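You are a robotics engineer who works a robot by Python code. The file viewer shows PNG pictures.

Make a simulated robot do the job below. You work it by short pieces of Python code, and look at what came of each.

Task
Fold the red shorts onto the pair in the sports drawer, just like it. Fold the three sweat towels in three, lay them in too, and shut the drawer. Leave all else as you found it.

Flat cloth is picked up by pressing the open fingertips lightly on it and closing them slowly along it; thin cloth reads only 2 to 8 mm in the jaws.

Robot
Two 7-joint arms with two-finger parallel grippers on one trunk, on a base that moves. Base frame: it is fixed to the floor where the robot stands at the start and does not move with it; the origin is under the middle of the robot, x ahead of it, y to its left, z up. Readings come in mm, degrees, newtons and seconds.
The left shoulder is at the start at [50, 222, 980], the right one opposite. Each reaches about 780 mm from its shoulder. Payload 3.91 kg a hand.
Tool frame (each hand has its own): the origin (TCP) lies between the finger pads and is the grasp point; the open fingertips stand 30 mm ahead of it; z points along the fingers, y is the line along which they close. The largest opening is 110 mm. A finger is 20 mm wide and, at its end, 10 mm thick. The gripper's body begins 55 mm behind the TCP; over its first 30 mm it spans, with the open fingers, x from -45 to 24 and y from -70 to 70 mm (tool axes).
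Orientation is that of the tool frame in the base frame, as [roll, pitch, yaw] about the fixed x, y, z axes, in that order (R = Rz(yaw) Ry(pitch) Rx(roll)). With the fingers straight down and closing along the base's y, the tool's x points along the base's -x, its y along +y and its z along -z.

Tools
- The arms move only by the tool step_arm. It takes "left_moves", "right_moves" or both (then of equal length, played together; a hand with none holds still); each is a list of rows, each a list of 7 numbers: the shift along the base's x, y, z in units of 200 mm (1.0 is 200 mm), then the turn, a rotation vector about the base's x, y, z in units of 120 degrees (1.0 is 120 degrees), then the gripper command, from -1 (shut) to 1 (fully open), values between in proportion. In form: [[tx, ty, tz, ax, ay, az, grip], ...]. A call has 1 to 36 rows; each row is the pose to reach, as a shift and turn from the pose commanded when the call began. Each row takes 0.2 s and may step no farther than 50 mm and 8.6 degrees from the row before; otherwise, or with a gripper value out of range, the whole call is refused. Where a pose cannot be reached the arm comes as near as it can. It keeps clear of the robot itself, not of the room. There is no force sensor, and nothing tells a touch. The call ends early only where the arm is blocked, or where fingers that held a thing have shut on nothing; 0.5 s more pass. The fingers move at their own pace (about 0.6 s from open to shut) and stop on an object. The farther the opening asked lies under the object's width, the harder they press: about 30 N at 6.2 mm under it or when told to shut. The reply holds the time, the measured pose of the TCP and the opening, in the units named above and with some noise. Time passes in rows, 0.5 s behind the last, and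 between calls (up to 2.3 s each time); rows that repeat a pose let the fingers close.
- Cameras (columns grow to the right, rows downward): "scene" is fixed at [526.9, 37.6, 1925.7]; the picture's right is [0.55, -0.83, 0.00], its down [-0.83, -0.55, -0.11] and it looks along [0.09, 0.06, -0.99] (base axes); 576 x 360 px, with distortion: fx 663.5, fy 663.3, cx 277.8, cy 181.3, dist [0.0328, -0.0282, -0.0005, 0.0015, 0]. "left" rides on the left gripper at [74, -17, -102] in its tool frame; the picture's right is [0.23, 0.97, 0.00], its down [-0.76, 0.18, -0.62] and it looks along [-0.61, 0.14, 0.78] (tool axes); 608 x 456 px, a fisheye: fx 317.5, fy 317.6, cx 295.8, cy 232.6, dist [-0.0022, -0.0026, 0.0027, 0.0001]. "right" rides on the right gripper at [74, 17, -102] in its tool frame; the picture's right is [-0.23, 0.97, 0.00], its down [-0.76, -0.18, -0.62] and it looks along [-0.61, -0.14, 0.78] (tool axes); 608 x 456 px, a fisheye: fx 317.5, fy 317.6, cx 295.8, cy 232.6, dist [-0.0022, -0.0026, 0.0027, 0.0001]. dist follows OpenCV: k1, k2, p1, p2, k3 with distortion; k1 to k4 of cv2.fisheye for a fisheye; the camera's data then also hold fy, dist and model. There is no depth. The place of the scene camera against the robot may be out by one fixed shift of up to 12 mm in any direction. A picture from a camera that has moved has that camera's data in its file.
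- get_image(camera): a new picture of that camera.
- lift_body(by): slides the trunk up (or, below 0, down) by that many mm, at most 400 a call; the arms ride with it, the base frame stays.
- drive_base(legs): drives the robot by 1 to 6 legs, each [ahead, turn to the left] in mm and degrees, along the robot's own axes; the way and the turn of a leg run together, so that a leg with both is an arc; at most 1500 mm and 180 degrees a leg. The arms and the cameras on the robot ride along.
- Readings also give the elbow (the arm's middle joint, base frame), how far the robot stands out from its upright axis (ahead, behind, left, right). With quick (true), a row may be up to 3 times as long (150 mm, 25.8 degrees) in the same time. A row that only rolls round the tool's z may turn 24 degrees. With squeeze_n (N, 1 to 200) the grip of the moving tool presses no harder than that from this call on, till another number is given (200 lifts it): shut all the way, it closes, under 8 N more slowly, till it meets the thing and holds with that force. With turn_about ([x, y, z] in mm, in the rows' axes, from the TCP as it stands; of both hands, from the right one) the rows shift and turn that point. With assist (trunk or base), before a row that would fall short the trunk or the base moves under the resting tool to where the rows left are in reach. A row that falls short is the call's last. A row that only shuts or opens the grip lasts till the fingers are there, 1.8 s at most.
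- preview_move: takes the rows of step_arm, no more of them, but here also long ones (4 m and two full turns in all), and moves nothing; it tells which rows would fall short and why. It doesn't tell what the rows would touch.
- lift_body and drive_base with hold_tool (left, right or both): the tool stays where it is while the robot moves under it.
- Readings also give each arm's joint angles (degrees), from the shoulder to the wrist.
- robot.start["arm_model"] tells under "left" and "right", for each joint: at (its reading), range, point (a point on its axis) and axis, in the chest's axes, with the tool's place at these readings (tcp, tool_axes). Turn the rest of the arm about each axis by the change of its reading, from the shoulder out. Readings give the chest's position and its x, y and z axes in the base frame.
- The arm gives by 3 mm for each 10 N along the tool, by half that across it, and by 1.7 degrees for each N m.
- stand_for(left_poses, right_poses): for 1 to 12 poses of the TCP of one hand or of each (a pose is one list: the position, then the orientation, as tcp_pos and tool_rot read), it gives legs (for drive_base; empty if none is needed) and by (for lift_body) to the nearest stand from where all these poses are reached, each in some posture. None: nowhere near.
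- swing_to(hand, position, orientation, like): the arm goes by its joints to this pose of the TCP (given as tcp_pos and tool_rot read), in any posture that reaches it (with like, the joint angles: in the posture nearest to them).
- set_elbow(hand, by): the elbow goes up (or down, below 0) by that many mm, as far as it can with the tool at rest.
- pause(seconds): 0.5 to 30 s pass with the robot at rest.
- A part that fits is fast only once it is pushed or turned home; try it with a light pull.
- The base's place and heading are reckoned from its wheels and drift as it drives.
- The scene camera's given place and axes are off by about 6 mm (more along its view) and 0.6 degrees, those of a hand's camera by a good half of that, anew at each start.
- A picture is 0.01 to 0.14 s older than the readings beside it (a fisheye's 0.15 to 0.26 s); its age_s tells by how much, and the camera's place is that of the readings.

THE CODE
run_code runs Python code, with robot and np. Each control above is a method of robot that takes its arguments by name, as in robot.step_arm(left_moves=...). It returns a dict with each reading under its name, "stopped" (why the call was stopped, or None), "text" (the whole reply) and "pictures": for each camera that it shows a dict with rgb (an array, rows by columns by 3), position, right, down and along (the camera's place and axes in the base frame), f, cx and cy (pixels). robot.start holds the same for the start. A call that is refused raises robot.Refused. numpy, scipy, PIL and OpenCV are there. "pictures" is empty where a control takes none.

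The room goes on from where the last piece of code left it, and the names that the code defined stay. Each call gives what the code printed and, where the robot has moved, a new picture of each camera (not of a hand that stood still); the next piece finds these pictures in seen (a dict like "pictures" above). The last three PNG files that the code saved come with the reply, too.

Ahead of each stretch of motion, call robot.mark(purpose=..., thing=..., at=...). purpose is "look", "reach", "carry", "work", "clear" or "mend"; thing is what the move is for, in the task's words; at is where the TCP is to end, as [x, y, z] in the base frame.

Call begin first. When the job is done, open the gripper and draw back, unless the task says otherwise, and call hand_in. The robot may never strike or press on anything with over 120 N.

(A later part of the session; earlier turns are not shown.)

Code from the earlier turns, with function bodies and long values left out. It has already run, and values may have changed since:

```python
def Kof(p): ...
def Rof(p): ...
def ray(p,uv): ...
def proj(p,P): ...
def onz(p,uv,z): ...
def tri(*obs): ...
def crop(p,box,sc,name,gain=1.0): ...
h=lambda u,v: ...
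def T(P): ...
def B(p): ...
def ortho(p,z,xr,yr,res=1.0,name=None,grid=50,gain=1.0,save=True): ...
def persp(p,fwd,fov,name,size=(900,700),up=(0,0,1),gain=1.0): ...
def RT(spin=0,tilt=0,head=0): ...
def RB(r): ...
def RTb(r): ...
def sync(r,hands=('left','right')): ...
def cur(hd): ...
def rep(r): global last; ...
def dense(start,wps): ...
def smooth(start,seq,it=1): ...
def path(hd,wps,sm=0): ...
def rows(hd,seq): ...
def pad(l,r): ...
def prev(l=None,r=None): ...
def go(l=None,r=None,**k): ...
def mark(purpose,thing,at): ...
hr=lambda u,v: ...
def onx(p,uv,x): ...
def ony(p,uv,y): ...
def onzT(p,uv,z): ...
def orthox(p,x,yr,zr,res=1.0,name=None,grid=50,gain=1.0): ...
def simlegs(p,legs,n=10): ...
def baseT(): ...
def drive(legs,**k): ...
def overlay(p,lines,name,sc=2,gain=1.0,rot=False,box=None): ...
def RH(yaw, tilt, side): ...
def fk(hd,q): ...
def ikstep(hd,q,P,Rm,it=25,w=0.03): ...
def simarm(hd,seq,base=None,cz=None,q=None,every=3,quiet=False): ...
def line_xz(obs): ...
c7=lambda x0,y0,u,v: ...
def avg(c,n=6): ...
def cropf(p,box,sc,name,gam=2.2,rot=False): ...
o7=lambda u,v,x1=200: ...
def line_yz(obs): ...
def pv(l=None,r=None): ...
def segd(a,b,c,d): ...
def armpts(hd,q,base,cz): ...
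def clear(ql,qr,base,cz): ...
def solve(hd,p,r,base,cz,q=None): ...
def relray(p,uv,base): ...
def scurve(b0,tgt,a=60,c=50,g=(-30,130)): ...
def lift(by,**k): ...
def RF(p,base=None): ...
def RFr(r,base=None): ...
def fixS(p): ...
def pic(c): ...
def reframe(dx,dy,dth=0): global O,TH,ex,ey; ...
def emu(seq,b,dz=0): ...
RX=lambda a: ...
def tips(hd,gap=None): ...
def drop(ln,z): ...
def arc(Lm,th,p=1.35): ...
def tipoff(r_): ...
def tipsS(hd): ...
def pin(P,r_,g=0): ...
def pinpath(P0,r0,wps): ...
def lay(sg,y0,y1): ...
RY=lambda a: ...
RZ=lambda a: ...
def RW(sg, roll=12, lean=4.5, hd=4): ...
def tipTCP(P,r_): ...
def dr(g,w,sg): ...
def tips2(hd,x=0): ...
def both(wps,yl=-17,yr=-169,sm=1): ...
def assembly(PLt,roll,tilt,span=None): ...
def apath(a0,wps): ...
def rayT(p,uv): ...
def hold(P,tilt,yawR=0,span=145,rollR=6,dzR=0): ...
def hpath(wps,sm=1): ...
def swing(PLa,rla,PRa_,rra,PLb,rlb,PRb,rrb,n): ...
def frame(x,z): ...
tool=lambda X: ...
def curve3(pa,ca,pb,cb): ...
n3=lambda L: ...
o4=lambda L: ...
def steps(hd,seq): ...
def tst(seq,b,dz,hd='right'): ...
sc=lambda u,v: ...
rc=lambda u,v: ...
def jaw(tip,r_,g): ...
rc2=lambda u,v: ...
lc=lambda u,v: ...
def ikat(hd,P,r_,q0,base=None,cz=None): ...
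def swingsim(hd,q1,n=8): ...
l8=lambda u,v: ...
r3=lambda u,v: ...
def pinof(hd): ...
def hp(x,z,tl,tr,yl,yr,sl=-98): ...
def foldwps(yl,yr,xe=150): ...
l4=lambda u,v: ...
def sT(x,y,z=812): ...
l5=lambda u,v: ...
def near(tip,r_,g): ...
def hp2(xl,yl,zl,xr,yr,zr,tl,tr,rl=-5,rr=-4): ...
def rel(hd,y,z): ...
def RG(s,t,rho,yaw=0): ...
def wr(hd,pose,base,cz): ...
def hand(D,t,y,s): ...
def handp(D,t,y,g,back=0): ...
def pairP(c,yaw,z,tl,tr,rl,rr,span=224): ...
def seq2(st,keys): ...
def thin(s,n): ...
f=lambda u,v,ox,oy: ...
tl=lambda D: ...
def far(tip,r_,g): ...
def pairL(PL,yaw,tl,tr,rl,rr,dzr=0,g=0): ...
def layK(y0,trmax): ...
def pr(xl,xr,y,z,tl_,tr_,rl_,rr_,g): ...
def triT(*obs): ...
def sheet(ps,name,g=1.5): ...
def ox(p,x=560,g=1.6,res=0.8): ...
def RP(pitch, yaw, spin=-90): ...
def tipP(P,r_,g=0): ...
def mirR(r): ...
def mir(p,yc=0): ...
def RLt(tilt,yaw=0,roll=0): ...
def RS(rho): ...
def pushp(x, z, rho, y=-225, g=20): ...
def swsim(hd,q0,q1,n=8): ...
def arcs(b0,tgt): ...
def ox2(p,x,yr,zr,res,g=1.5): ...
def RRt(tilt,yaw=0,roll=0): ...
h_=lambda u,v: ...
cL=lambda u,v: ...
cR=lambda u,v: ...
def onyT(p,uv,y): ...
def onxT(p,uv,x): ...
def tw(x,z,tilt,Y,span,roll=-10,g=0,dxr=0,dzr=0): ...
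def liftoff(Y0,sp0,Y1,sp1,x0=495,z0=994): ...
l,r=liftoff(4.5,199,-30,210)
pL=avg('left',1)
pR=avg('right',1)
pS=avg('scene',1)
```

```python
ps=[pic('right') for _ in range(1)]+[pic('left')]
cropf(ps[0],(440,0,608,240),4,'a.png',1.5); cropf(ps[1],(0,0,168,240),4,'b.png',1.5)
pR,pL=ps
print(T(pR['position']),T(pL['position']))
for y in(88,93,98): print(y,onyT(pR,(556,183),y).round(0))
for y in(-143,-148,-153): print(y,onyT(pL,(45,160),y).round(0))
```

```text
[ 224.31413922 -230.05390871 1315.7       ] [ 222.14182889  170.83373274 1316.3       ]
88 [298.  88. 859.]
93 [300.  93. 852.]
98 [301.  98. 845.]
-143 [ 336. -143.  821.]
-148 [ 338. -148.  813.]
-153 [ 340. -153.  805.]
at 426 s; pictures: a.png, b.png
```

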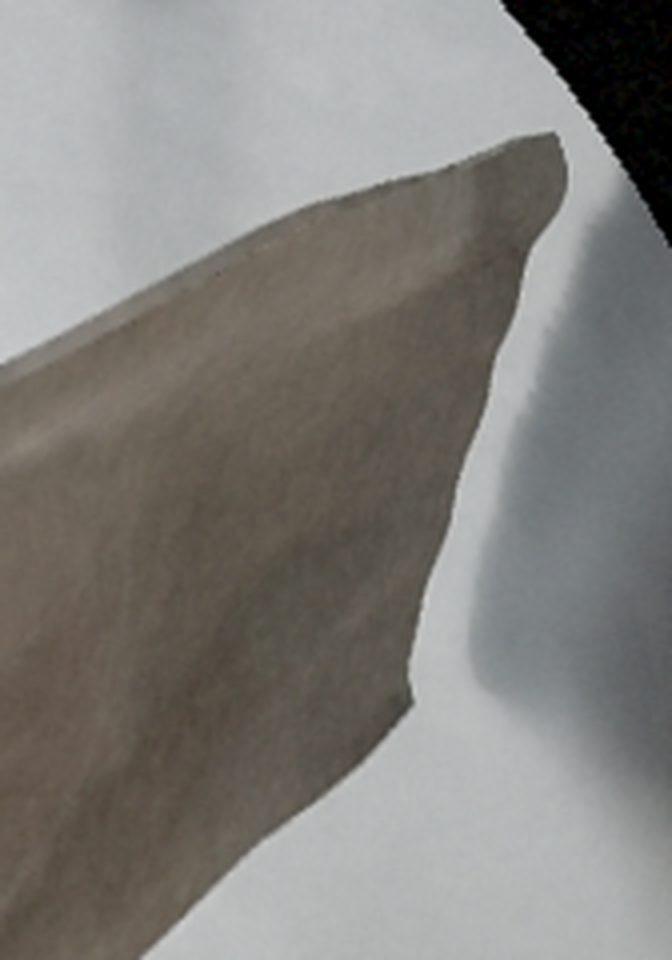

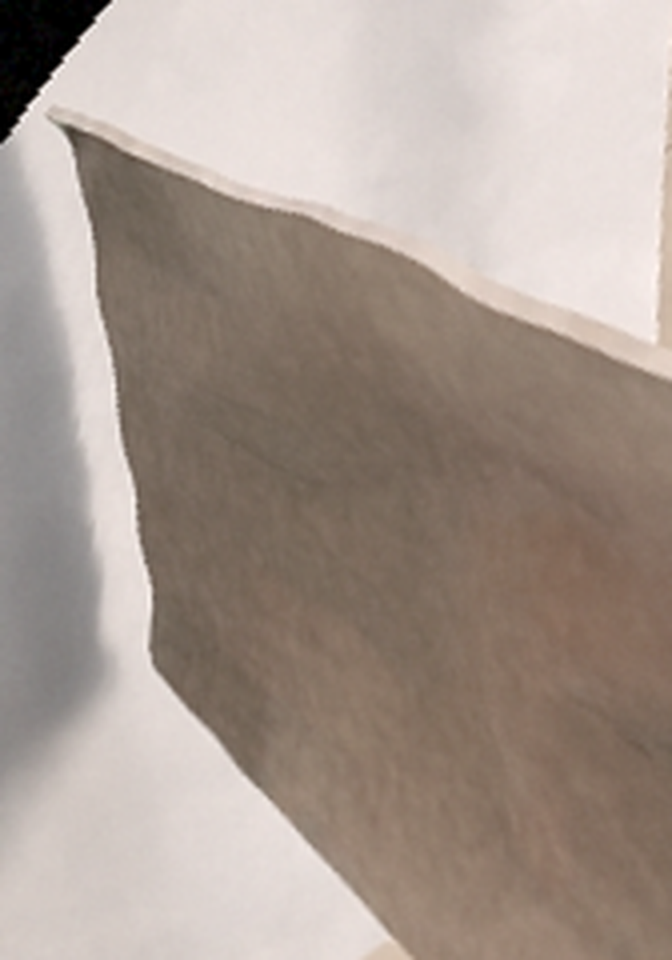

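```python
Yf=-50
def laypath(P,Y0,Y1,sp0,sp1,n=3,r0=-10,r1=-5):
    K=[tw(x,z,t,np.interp(i,[-1,n-1],[Y0,Y1]),np.interp(i,[-1,n-1],[sp0,sp1]),np.interp(i,[-1,8],[r0,r1])) for i,(x,z,t) in enumerate(P)]
    return [k[0] for k in K],[k[1] for k in K]
P1=[(331,1268,58),(330,1258,55),(318,1244,52),(295,1230,48),(266,1217,44),(238,1202,39),(214,1182,34),(190,1156,28),(160,1124,22),(130,1092,16),(100,1060,10),(72,1030,4),(52,1007,0),(45,998,-2)]
l,r=laypath(P1,-30,Yf,210,215)
P2=[(30,978,-5),(20,952,-9),(28,918,-14),(55,878,-19),(90,843,-24),(120,823,-27),(138,817,-28)]
l2,r2=laypath(P2,Yf,Yf,215,215,r0=-5)
print(steps('left',l),steps('right',r),pv(l+l2,r+r2))
q,w,E=simarm('left',l+l2,every=2); q,w,E=simarm('right',r+r2,every=4)
```

```text
(np.float64(41.6), np.float64(6.0)) (np.float64(41.6), np.float64(6.0)) every row is in reach
0 [ 309.   73. 1282.] [102.  21. -49.  87.  52. -97. -44.] err 0 0 elb [  85.  294. 1173.]
2 [ 298.   61. 1260.] [105.  22. -56.  87.  59. -98. -38.] err 0 0 elb [  80.  297. 1188.]
4 [ 248.   61. 1236.] [ 111.   26.  -62.   95.   73. -102.  -28.] err 0 0 elb [  66.  316. 1207.]
6 [ 200.   60. 1203.] [ 116.   30.  -70.  101.   88. -102.  -19.] err 0 0 elb [  49.  332. 1226.]
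8 [ 150.   60. 1148.] [118.  33. -77. 109. 101. -99. -11.] err 0 0 elb [  40.  346. 1229.]
10 [  96.   60. 1086.] [116.  36. -82. 119. 110. -94.  -3.] err 0 0 elb [  39.  358. 1216.]
12 [  52.   60. 1033.] [112.  37. -85. 126. 114. -89.   2.] err 0 0 elb [  44.  364. 1196.]
14 [  32.   60. 1004.] [108.  37. -88. 129. 114. -86.   4.] err 0 0 elb [  49.  365. 1181.]
16 [ 34.  60. 943.] [ 99.  37. -94. 126. 111. -82.  -1.] err 0 0 elb [  59.  364. 1138.]
18 [101.  60. 867.] [ 87.  32. -97. 103. 109. -84. -19.] err 0 0 elb [  74.  342. 1083.]
20 [150.  60. 840.] [ 82.  26. -96.  85. 110. -89. -30.] err 0 0 elb [  84.  314. 1062.]
0 [ 309. -147. 1282.] [122.  34. -80.  87.  75. -76. -39.] err 0 0 elb [  16. -392. 1241.]
4 [ 248. -161. 1236.] [123.  38. -79.  97.  86. -88. -34.] err 0 0 elb [   2. -413. 1237.]
8 [ 150. -160. 1148.] [123.  43. -83. 112. 105. -95. -21.] err 0 0 elb [ -13. -433. 1229.]
12 [  52. -160. 1033.] [115.  49. -89. 130. 116. -90. -10.] err 0 0 elb [ -14. -456. 1190.]
16 [  34. -160.  943.] [101.  49. -96. 129. 111. -85. -12.] err 0 0 elb [   3. -455. 1139.]
20 [ 150. -160.  840.] [ 84.  33. -99.  87. 111. -91. -38.] err 0 0 elb [  56. -390. 1070.]
at 426 s; pictures: scene
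```

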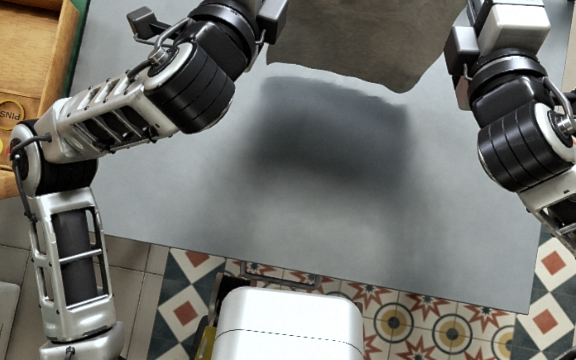

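```python
mark('work','beige sweat towel',l[-1][0])
o=go(l,r)
pL=avg('left',2); pR=avg('right',2); pS=avg('scene',4)
ortho(pS,804,(-50,420),(-300,200),0.5,'c.png',gain=1.3)
cropf(pL,(0,0,608,456),2,'a.png',1.5); cropf(pR,(0,0,608,456),2,'b.png',1.5)
```

```text
t 428.9 stopped None
  left T [  44.3   60.6 1025.2] cmd [  45.9   59.8 1023.9] gap 2.9 q [101.4, 36.9, -76.3, 127.6, 111.6, -95.2, 5.3] elb [  56.  360. 1156.]
  right T [  46.5 -159.6 1024. ] cmd [  45.9 -159.8 1023.9] gap 2.5 q [108.6, 48.2, -84.3, 129.7, 114.8, -92.4, -7.5] elb [  -4. -455. 1172.]
  base T [-245.  -16.] -1.2 chest z 1101.7 out [360.0, 290.0, 450.0, 490.0]
at 430 s; pictures: scene, right, left, c.png, a.png, b.png
```

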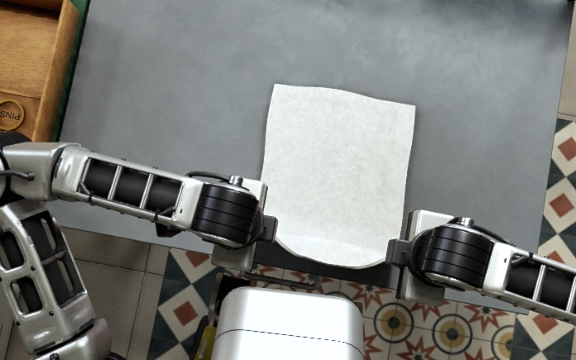

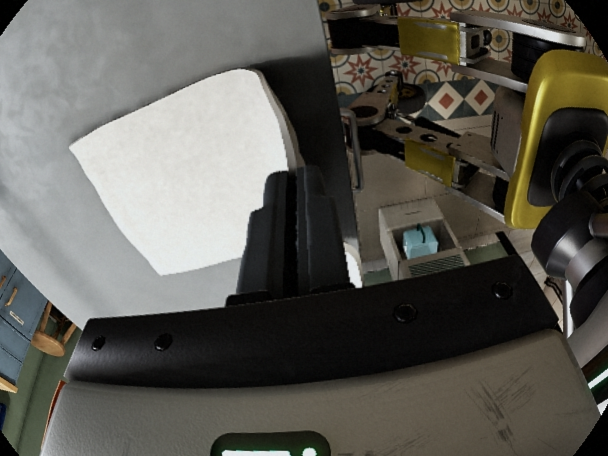

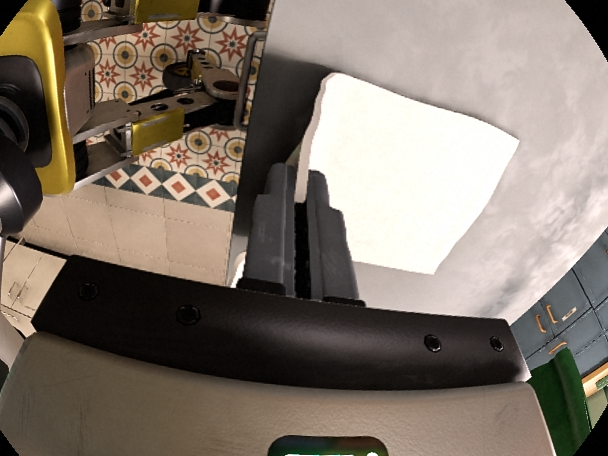

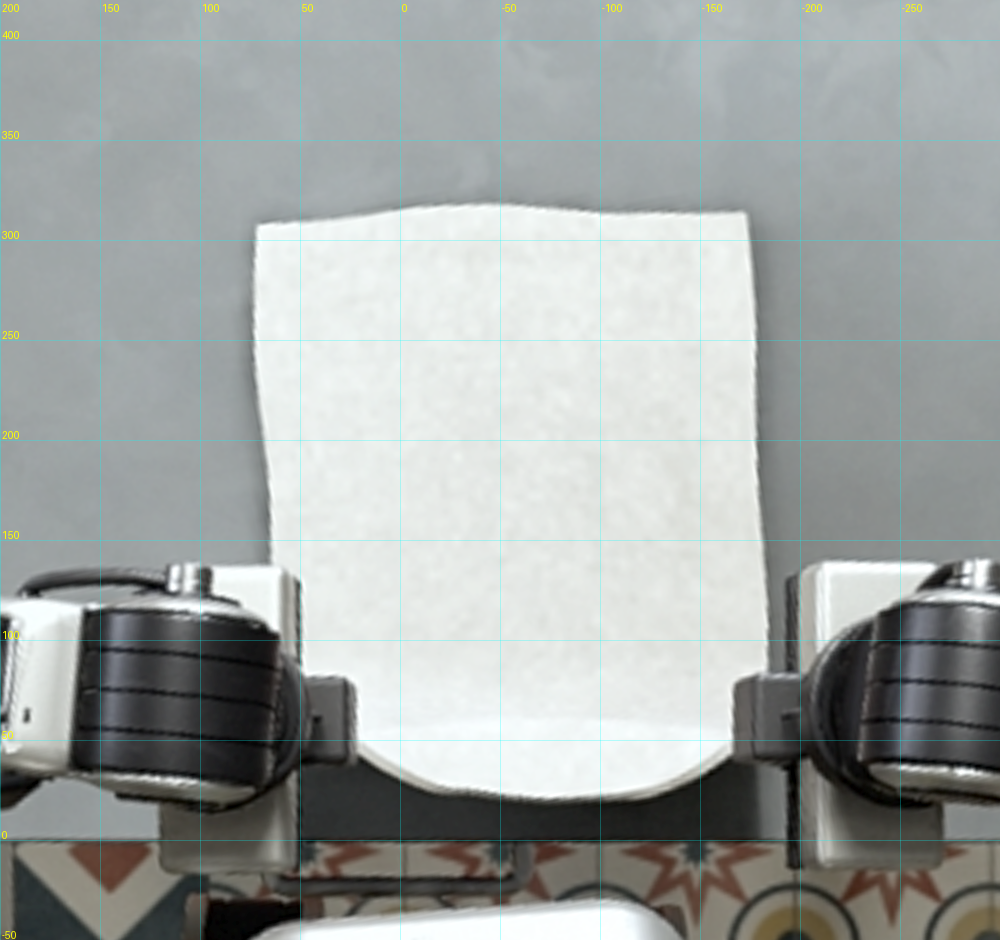

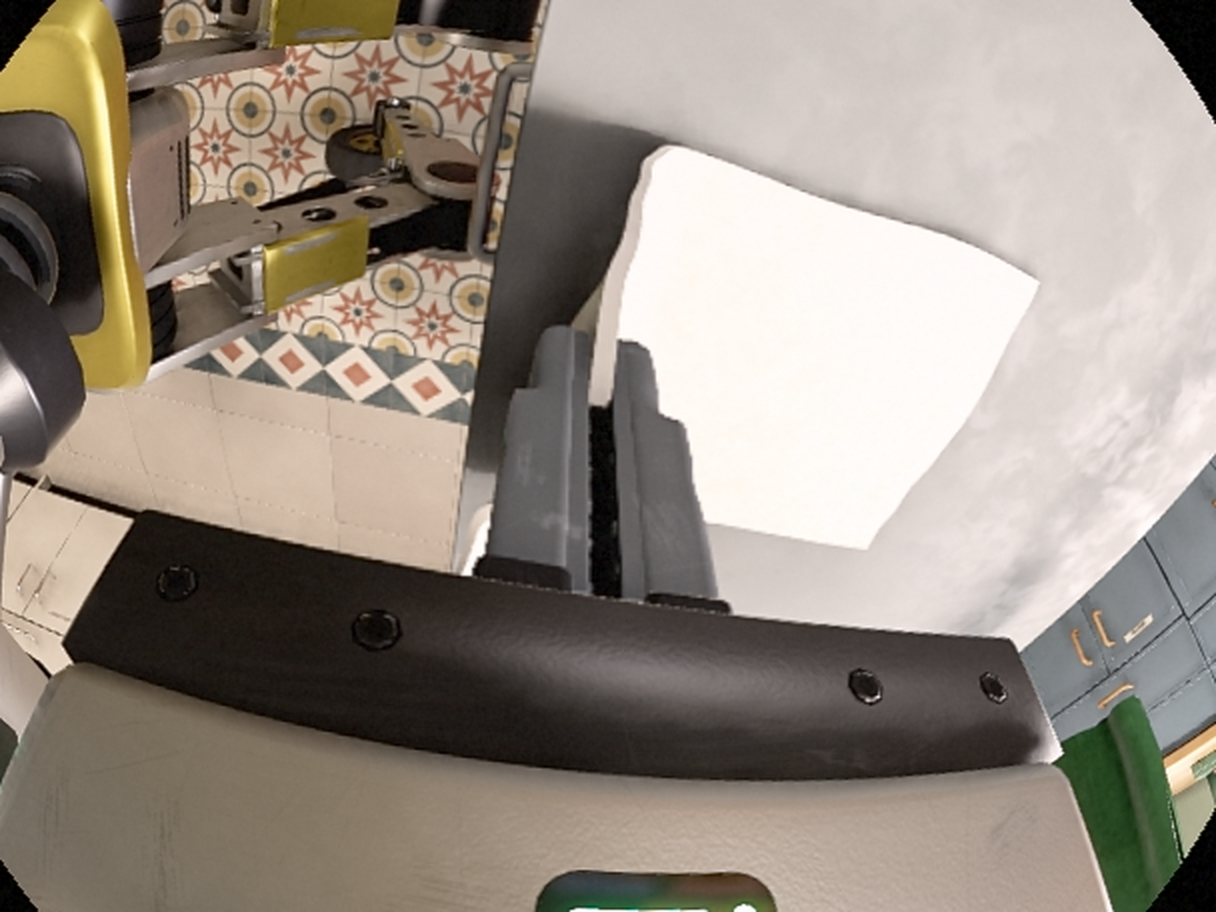

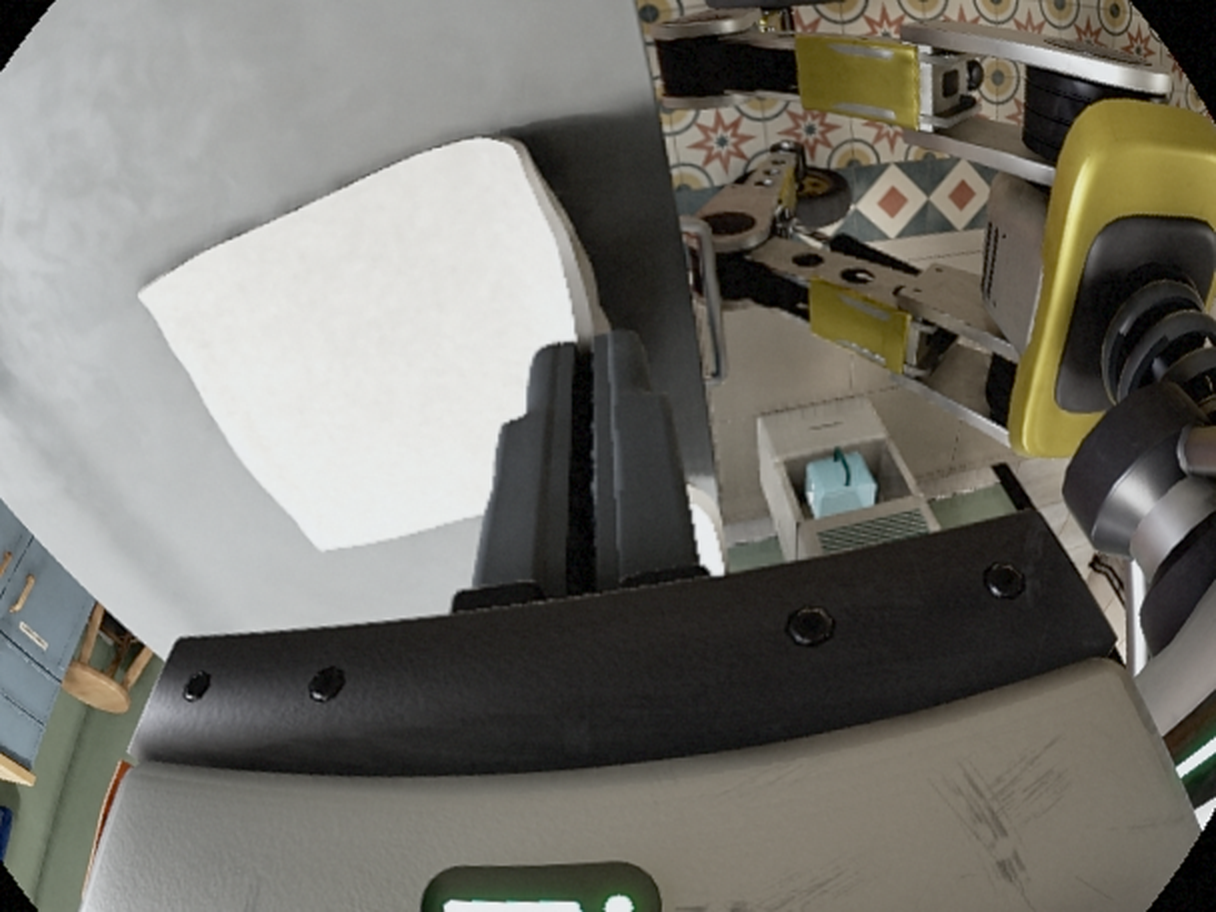

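```python
def trace(p,pts,y): 
    P=np.array([onyT(p,h_(*uv),y) for uv in pts]); return P.round(0)
PLe=trace(pL,[(601,403),(606,330),(622,260),(638,200),(652,162),(668,147),(720,165)],67); print(PLe)
PRe=trace(pR,[(587,345),(575,270),(548,200),(520,150),(490,138),(440,147)],-178); print(PRe)
print(onzT(pL,h_(1038,284),805).round(0),onzT(pR,h_(139,293),805).round(0),[onzT(pL,h_(*uv),805).round(0) for uv in[(668,147),(720,165)]],[onzT(pR,h_(*uv),805).round(0) for uv in[(490,138),(440,147)]])
```

```text
[[  45.   67. 1020.]
 [  45.   67.  991.]
 [  48.   67.  949.]
 [  54.   67.  889.]
 [  61.   67.  827.]
 [  71.   67.  787.]
 [  99.   67.  794.]]
[[  42. -178. 1017.]
 [  44. -178.  983.]
 [  51. -178.  925.]
 [  64. -178.  845.]
 [  82. -178.  800.]
 [ 112. -178.  783.]]
[[310.  75. 805.]] [[ 320. -171.  805.]] [array([[ 69.,  71., 805.]]), array([[ 97.,  70., 805.]])] [array([[  81., -179.,  805.]]), array([[ 107., -182.,  805.]])]
at 430 s; pictures: none, as the robot has not moved
```

```python
P2=[(32,981,-4),(19,958,-7),(22,934,-11),(42,909,-15),(70,881,-19),(96,851,-23),(114,829,-26),(123,818,-28)]
l,r=laypath(P2,Yf,-56,215,220,n=5,r0=-5)
print(steps('left',l),steps('right',r),pv(l,r))
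mark('work','beige sweat towel',l[-1][0])
o=go(l,r)
pL=avg('left',2); pR=avg('right',2); pS=avg('scene',4)
ortho(pS,808,(-50,420),(-300,200),0.5,'c.png',gain=1.0)
cropf(pL,(0,0,608,456),2,'a.png',1.0); cropf(pR,(0,0,608,456),2,'b.png',1.0)
```

```text
(np.float64(41.3), np.float64(4.0)) (np.float64(41.3), np.float64(4.0)) every row is in reach
t 431.8 stopped None
  left T [133.7  57.7 842.2] cmd [135.2  56.3 840.9] gap 2.9 q [78.3, 28.5, -91.1, 89.7, 107.0, -91.6, -26.9] elb [  76.  320. 1046.]
  right T [ 134.6 -168.1  841.3] cmd [ 135.2 -168.3  840.9] gap 2.5 q [84.1, 35.4, -99.2, 91.1, 110.5, -90.0, -36.3] elb [  48. -404. 1072.]
  base T [-245.  -16.] -1.2 chest z 1101.6 out [530.0, 290.0, 410.0, 440.0]
at 432 s; pictures: scene, right, left, c.png, a.png, b.png
```

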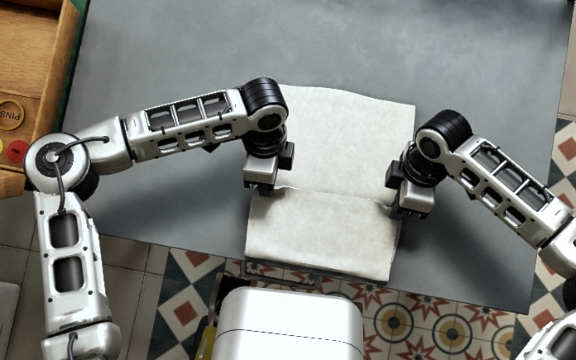

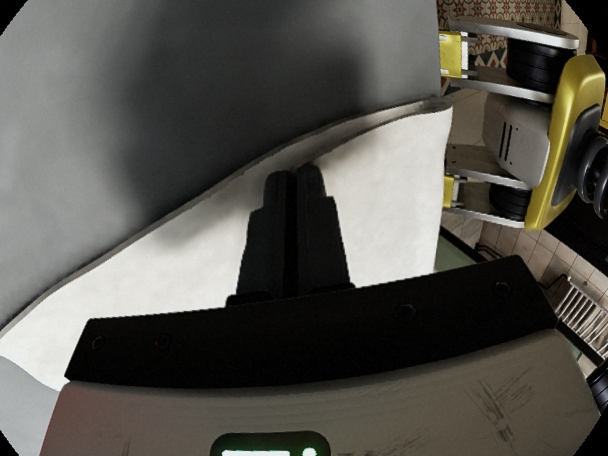

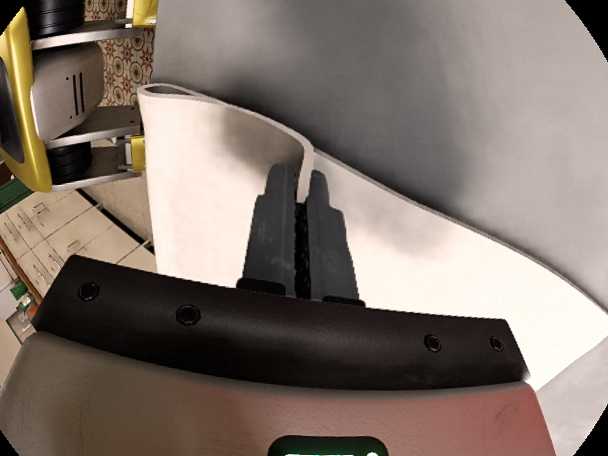

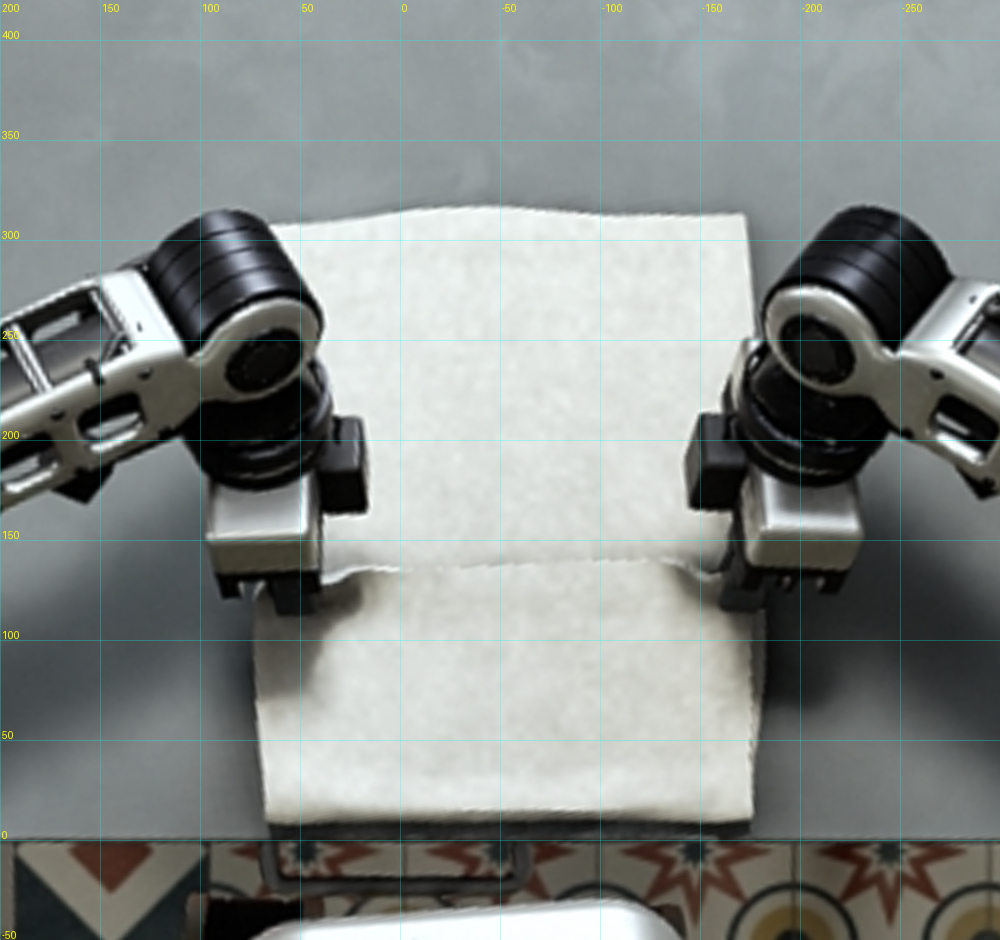

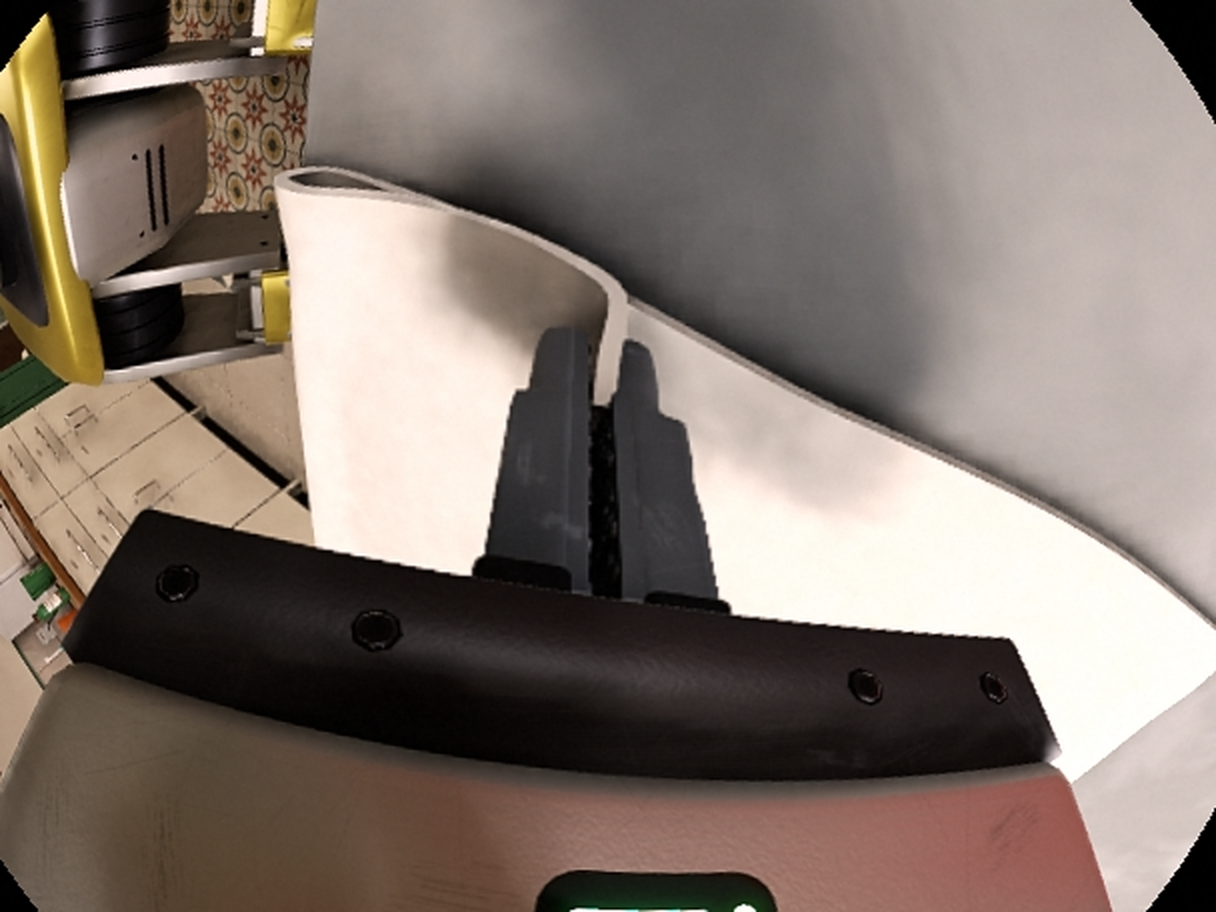

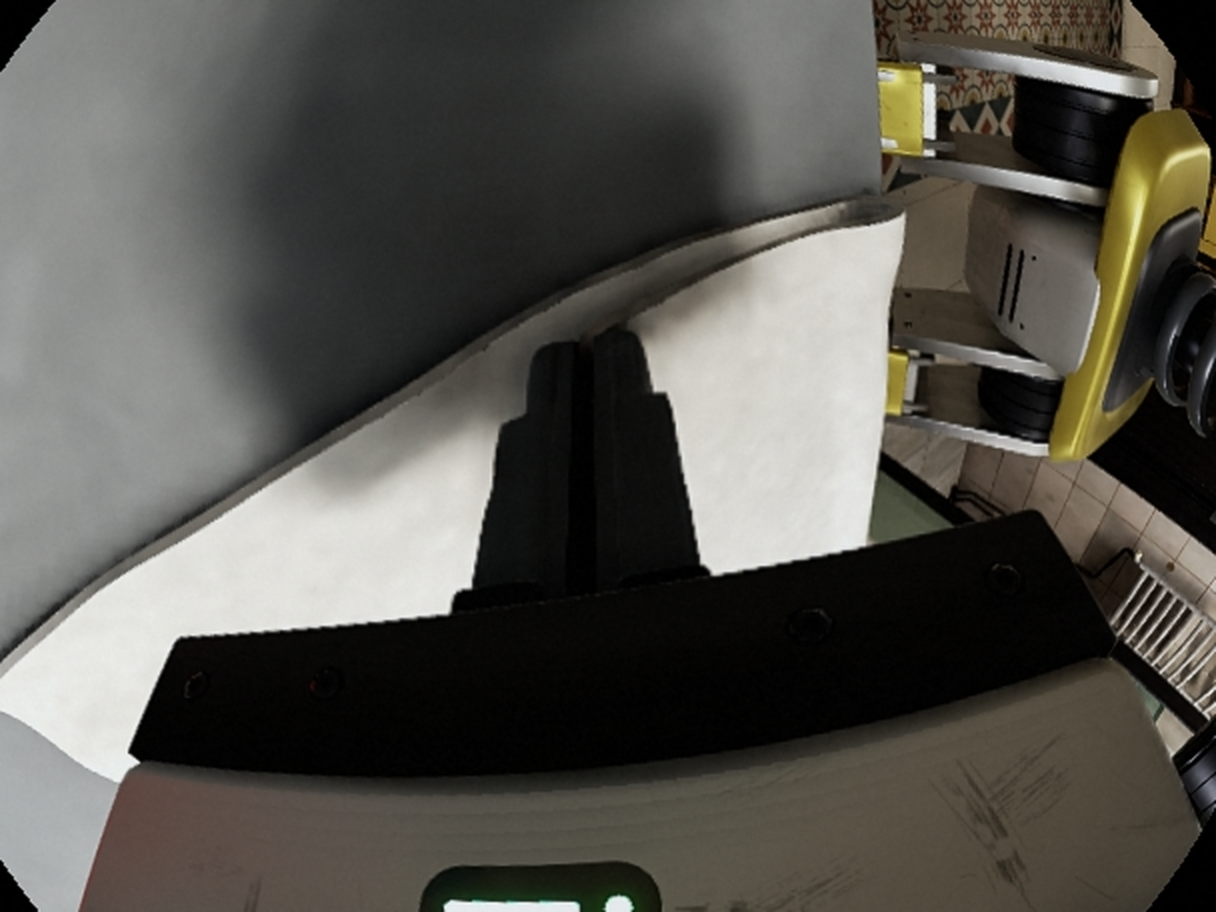

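```python
def release_fwd(x,z,Y,sp,tilt=-28,roll=-5):
    return [tw(x,z,tilt,Y,sp,roll,0),tw(x+2,z+1,tilt,Y,sp,roll,12),tw(x+10,z+4,tilt,Y,sp,roll,22),tw(x+24,z+12,tilt+2,Y,sp,roll,28)]
K=release_fwd(131,818,-59,220)
def edgeP(xl,yl,xr,yr,z,g,tilt=-3):
    rl_=RLt(tilt); return near((xl,yl,z),rl_,g),near((xr,yr,z),RRt(tilt),g)
l=[k[0] for k in K]; r=[k[1] for k in K]
a,b_=edgeP(240,54,244,-158,846,42,-10); c,d_=edgeP(283,55,287,-155,826,44)
l+=smooth(l[-1],dense(l[-1],[(*a,3),(*c,2)]),1); r+=smooth(r[-1],dense(r[-1],[(*b_,3),(*d_,2)]),1)
print(steps('left',l),steps('right',r),pv(l,r))
mark('work','beige sweat towel',l[0][0])
mark('reach','beige sweat towel',l[-1][0])
o=go(l,r)
pL=avg('left',2); pR=avg('right',2); pS=avg('scene',4)
ortho(pS,808,(-50,420),(-300,200),0.5,'c.png',gain=1.0)
overlay(pL,[[(283,45,805),(283,65,805)],[(327,45,800),(327,65,800)]],'a.png',2,1.0); overlay(pR,[[(287,-145,805),(287,-165,805)],[(331,-145,800),(331,-165,800)]],'b.png',2,1.0)
```

```text
(np.float64(33.8), np.float64(5.6)) (np.float64(35.3), np.float64(5.6)) every row is in reach
t 434.2 stopped None
  left T [305.2  56.1 856. ] cmd [306.5  55.  854.8] gap 45.4 q [84.4, 14.0, -91.7, 58.6, 89.0, -86.7, -44.1] elb [ 102.  248. 1074.]
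  right T [ 311.3 -155.3  855.4] cmd [ 310.5 -155.   854.8] gap 42.5 q [87.5, 17.3, -98.1, 57.4, 94.8, -83.6, -51.4] elb [  87. -318. 1088.]
  base T [-245.  -16.] -1.2 chest z 1103.8 out [620.0, 290.0, 340.0, 360.0]
at 434 s; pictures: scene, right, left, c.png, a.png, b.png
```

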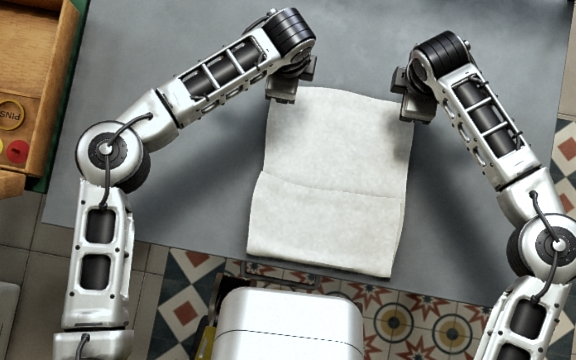

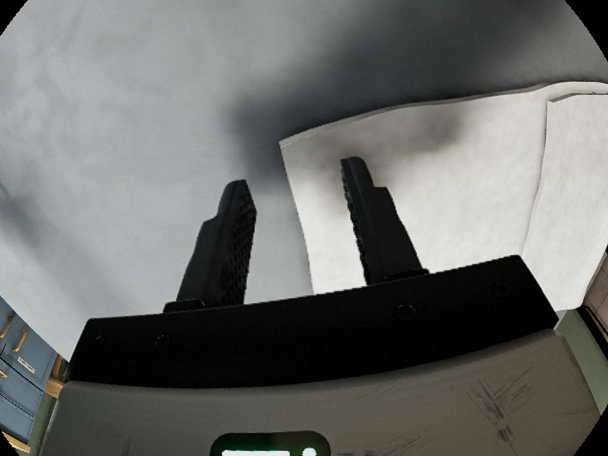

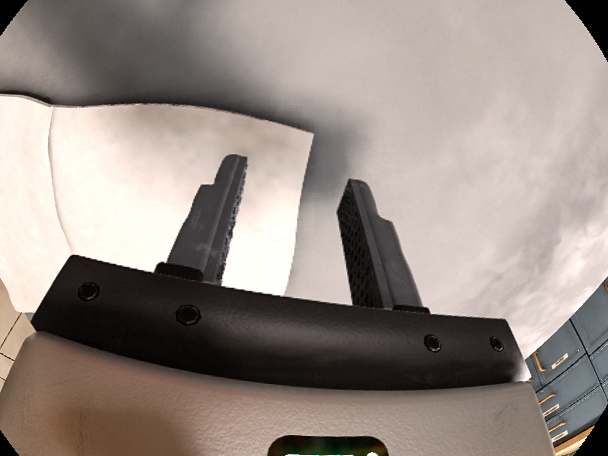

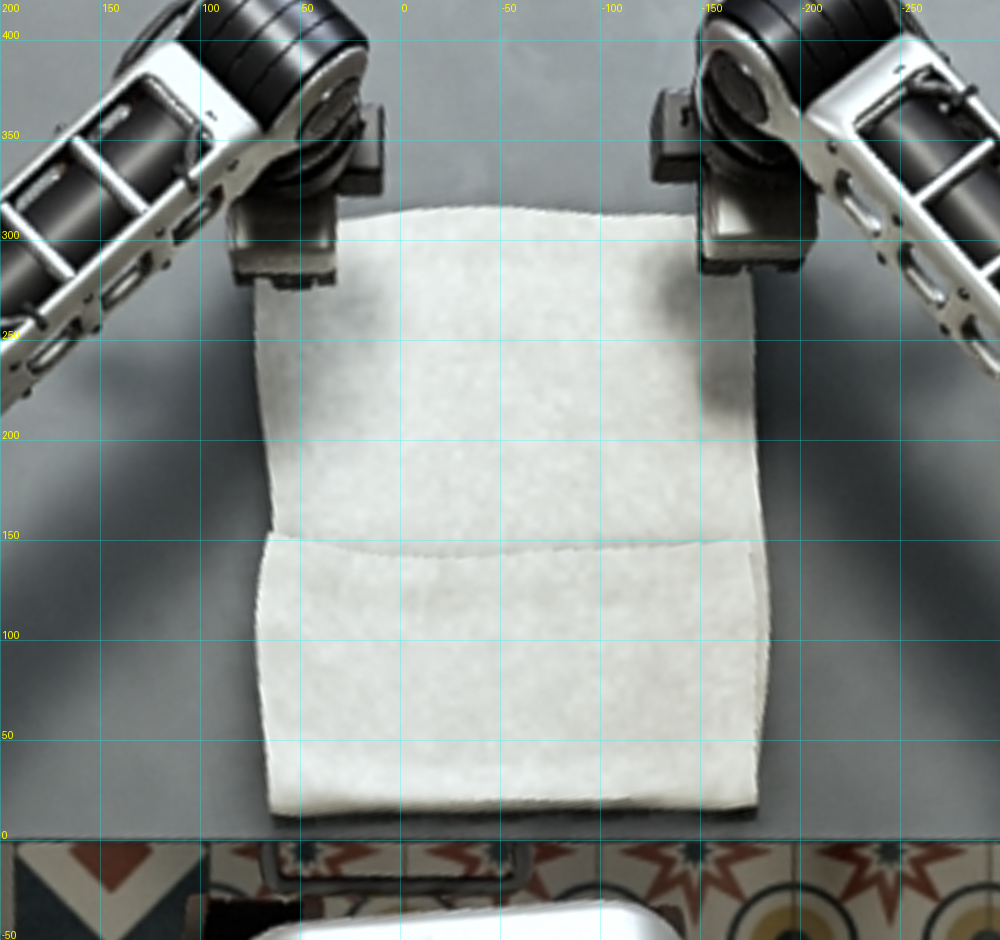

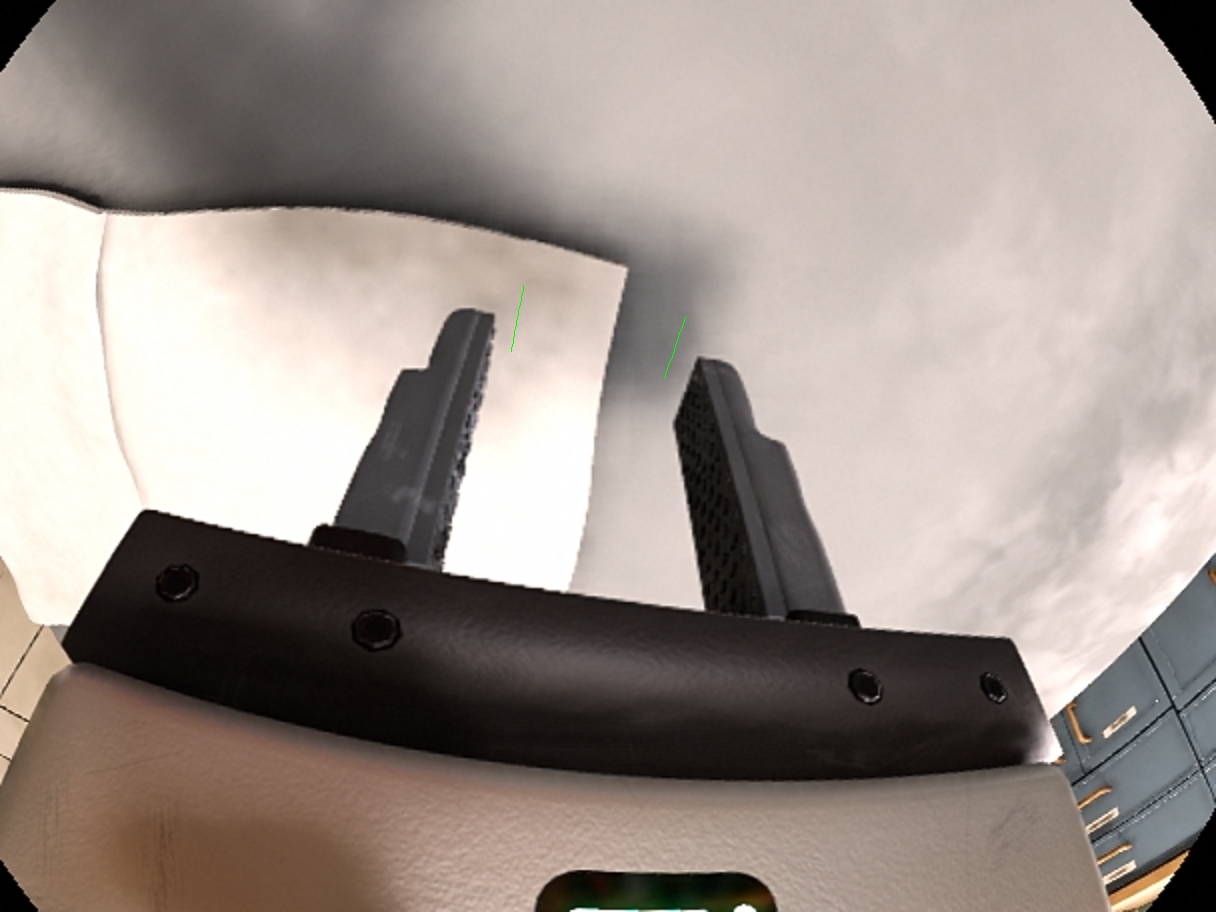

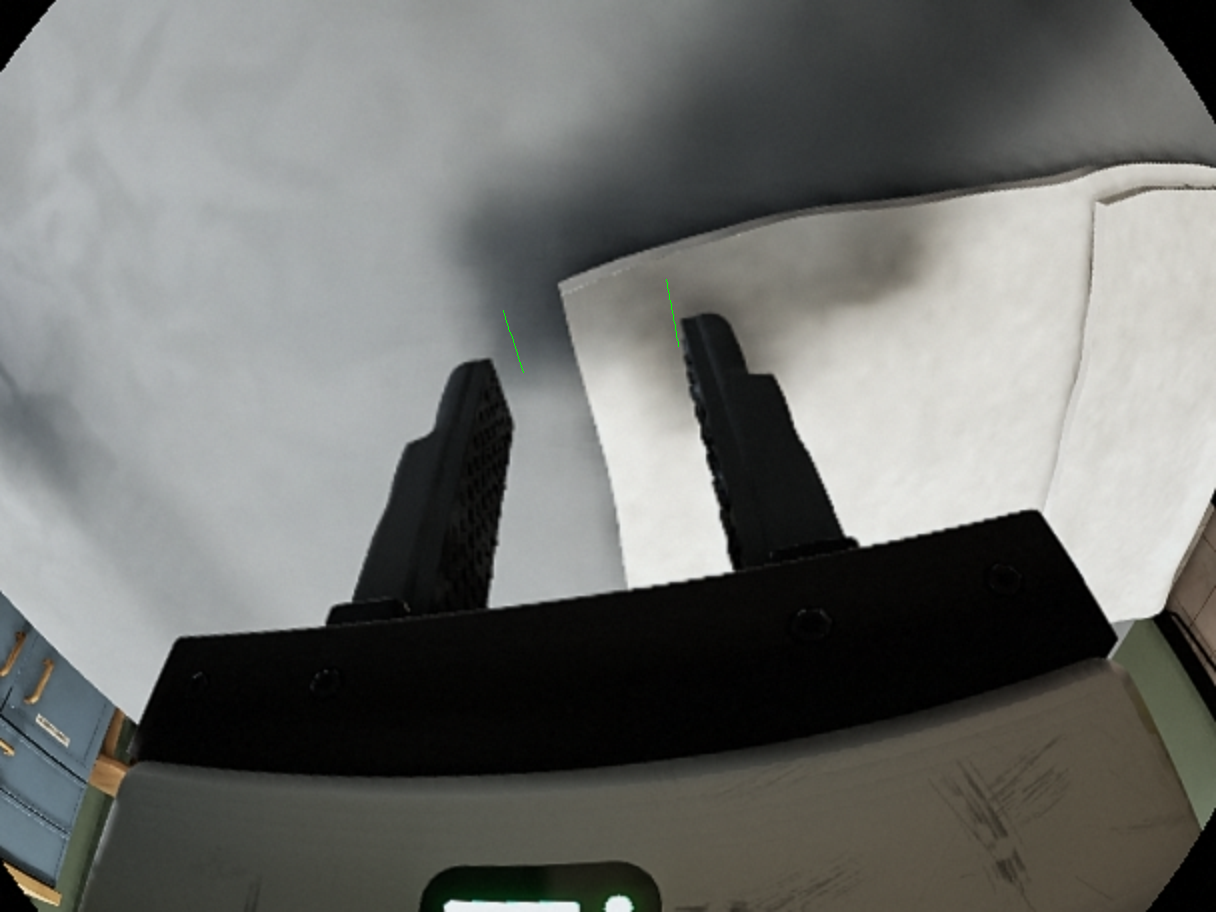

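```python
def edge_pinch(xl,yl,xr,yr,z=800.7,g0=44):
    K=[edgeP(xl,yl,xr,yr,z+10,g0),edgeP(xl,yl,xr,yr,z+2,g0),edgeP(xl,yl,xr,yr,z,g0-4)]
    for g,dz in((34,0),(28,-0.2),(23,-0.4),(18,-0.5),(13,-0.5)): K.append(edgeP(xl,yl,xr,yr,z+dz,g))
    a,b=edgeP(xl,yl,xr,yr,z,6); K+=[((a[0],a[1],0),(b[0],b[1],0))]*2
    return [k[0] for k in K],[k[1] for k in K]
l,r=edge_pinch(284,55,288,-155)
print(steps('left',l),steps('right',r),pv(l,r))
mark('reach','beige sweat towel',l[-1][0])
o=go(l,r)
pL=avg('left',2); pR=avg('right',2)
cropf(pL,(180,60,440,300),4,'a.png',1.2); cropf(pR,(170,60,430,300),4,'b.png',1.4)
```

```text
(np.float64(15.3), np.float64(0.0)) (np.float64(15.3), np.float64(0.0)) every row is in reach
t 436.3 stopped None
  left T [287.8  55.8 833.9] cmd [288.6  55.  830.5] gap 4.3 q [83.4, 16.5, -94.5, 64.6, 89.5, -83.3, -40.5] elb [  99.  262. 1067.]
  right T [ 293.7 -154.4  833.4] cmd [ 292.6 -155.   830.5] gap 2.5 q [86.9, 20.2, -101.0, 64.4, 94.7, -79.5, -47.6] elb [  83. -333. 1082.]
  base T [-245.  -16.] -1.2 chest z 1101.6 out [600.0, 290.0, 350.0, 380.0]
at 436 s; pictures: scene, right, left, a.png, b.png
```

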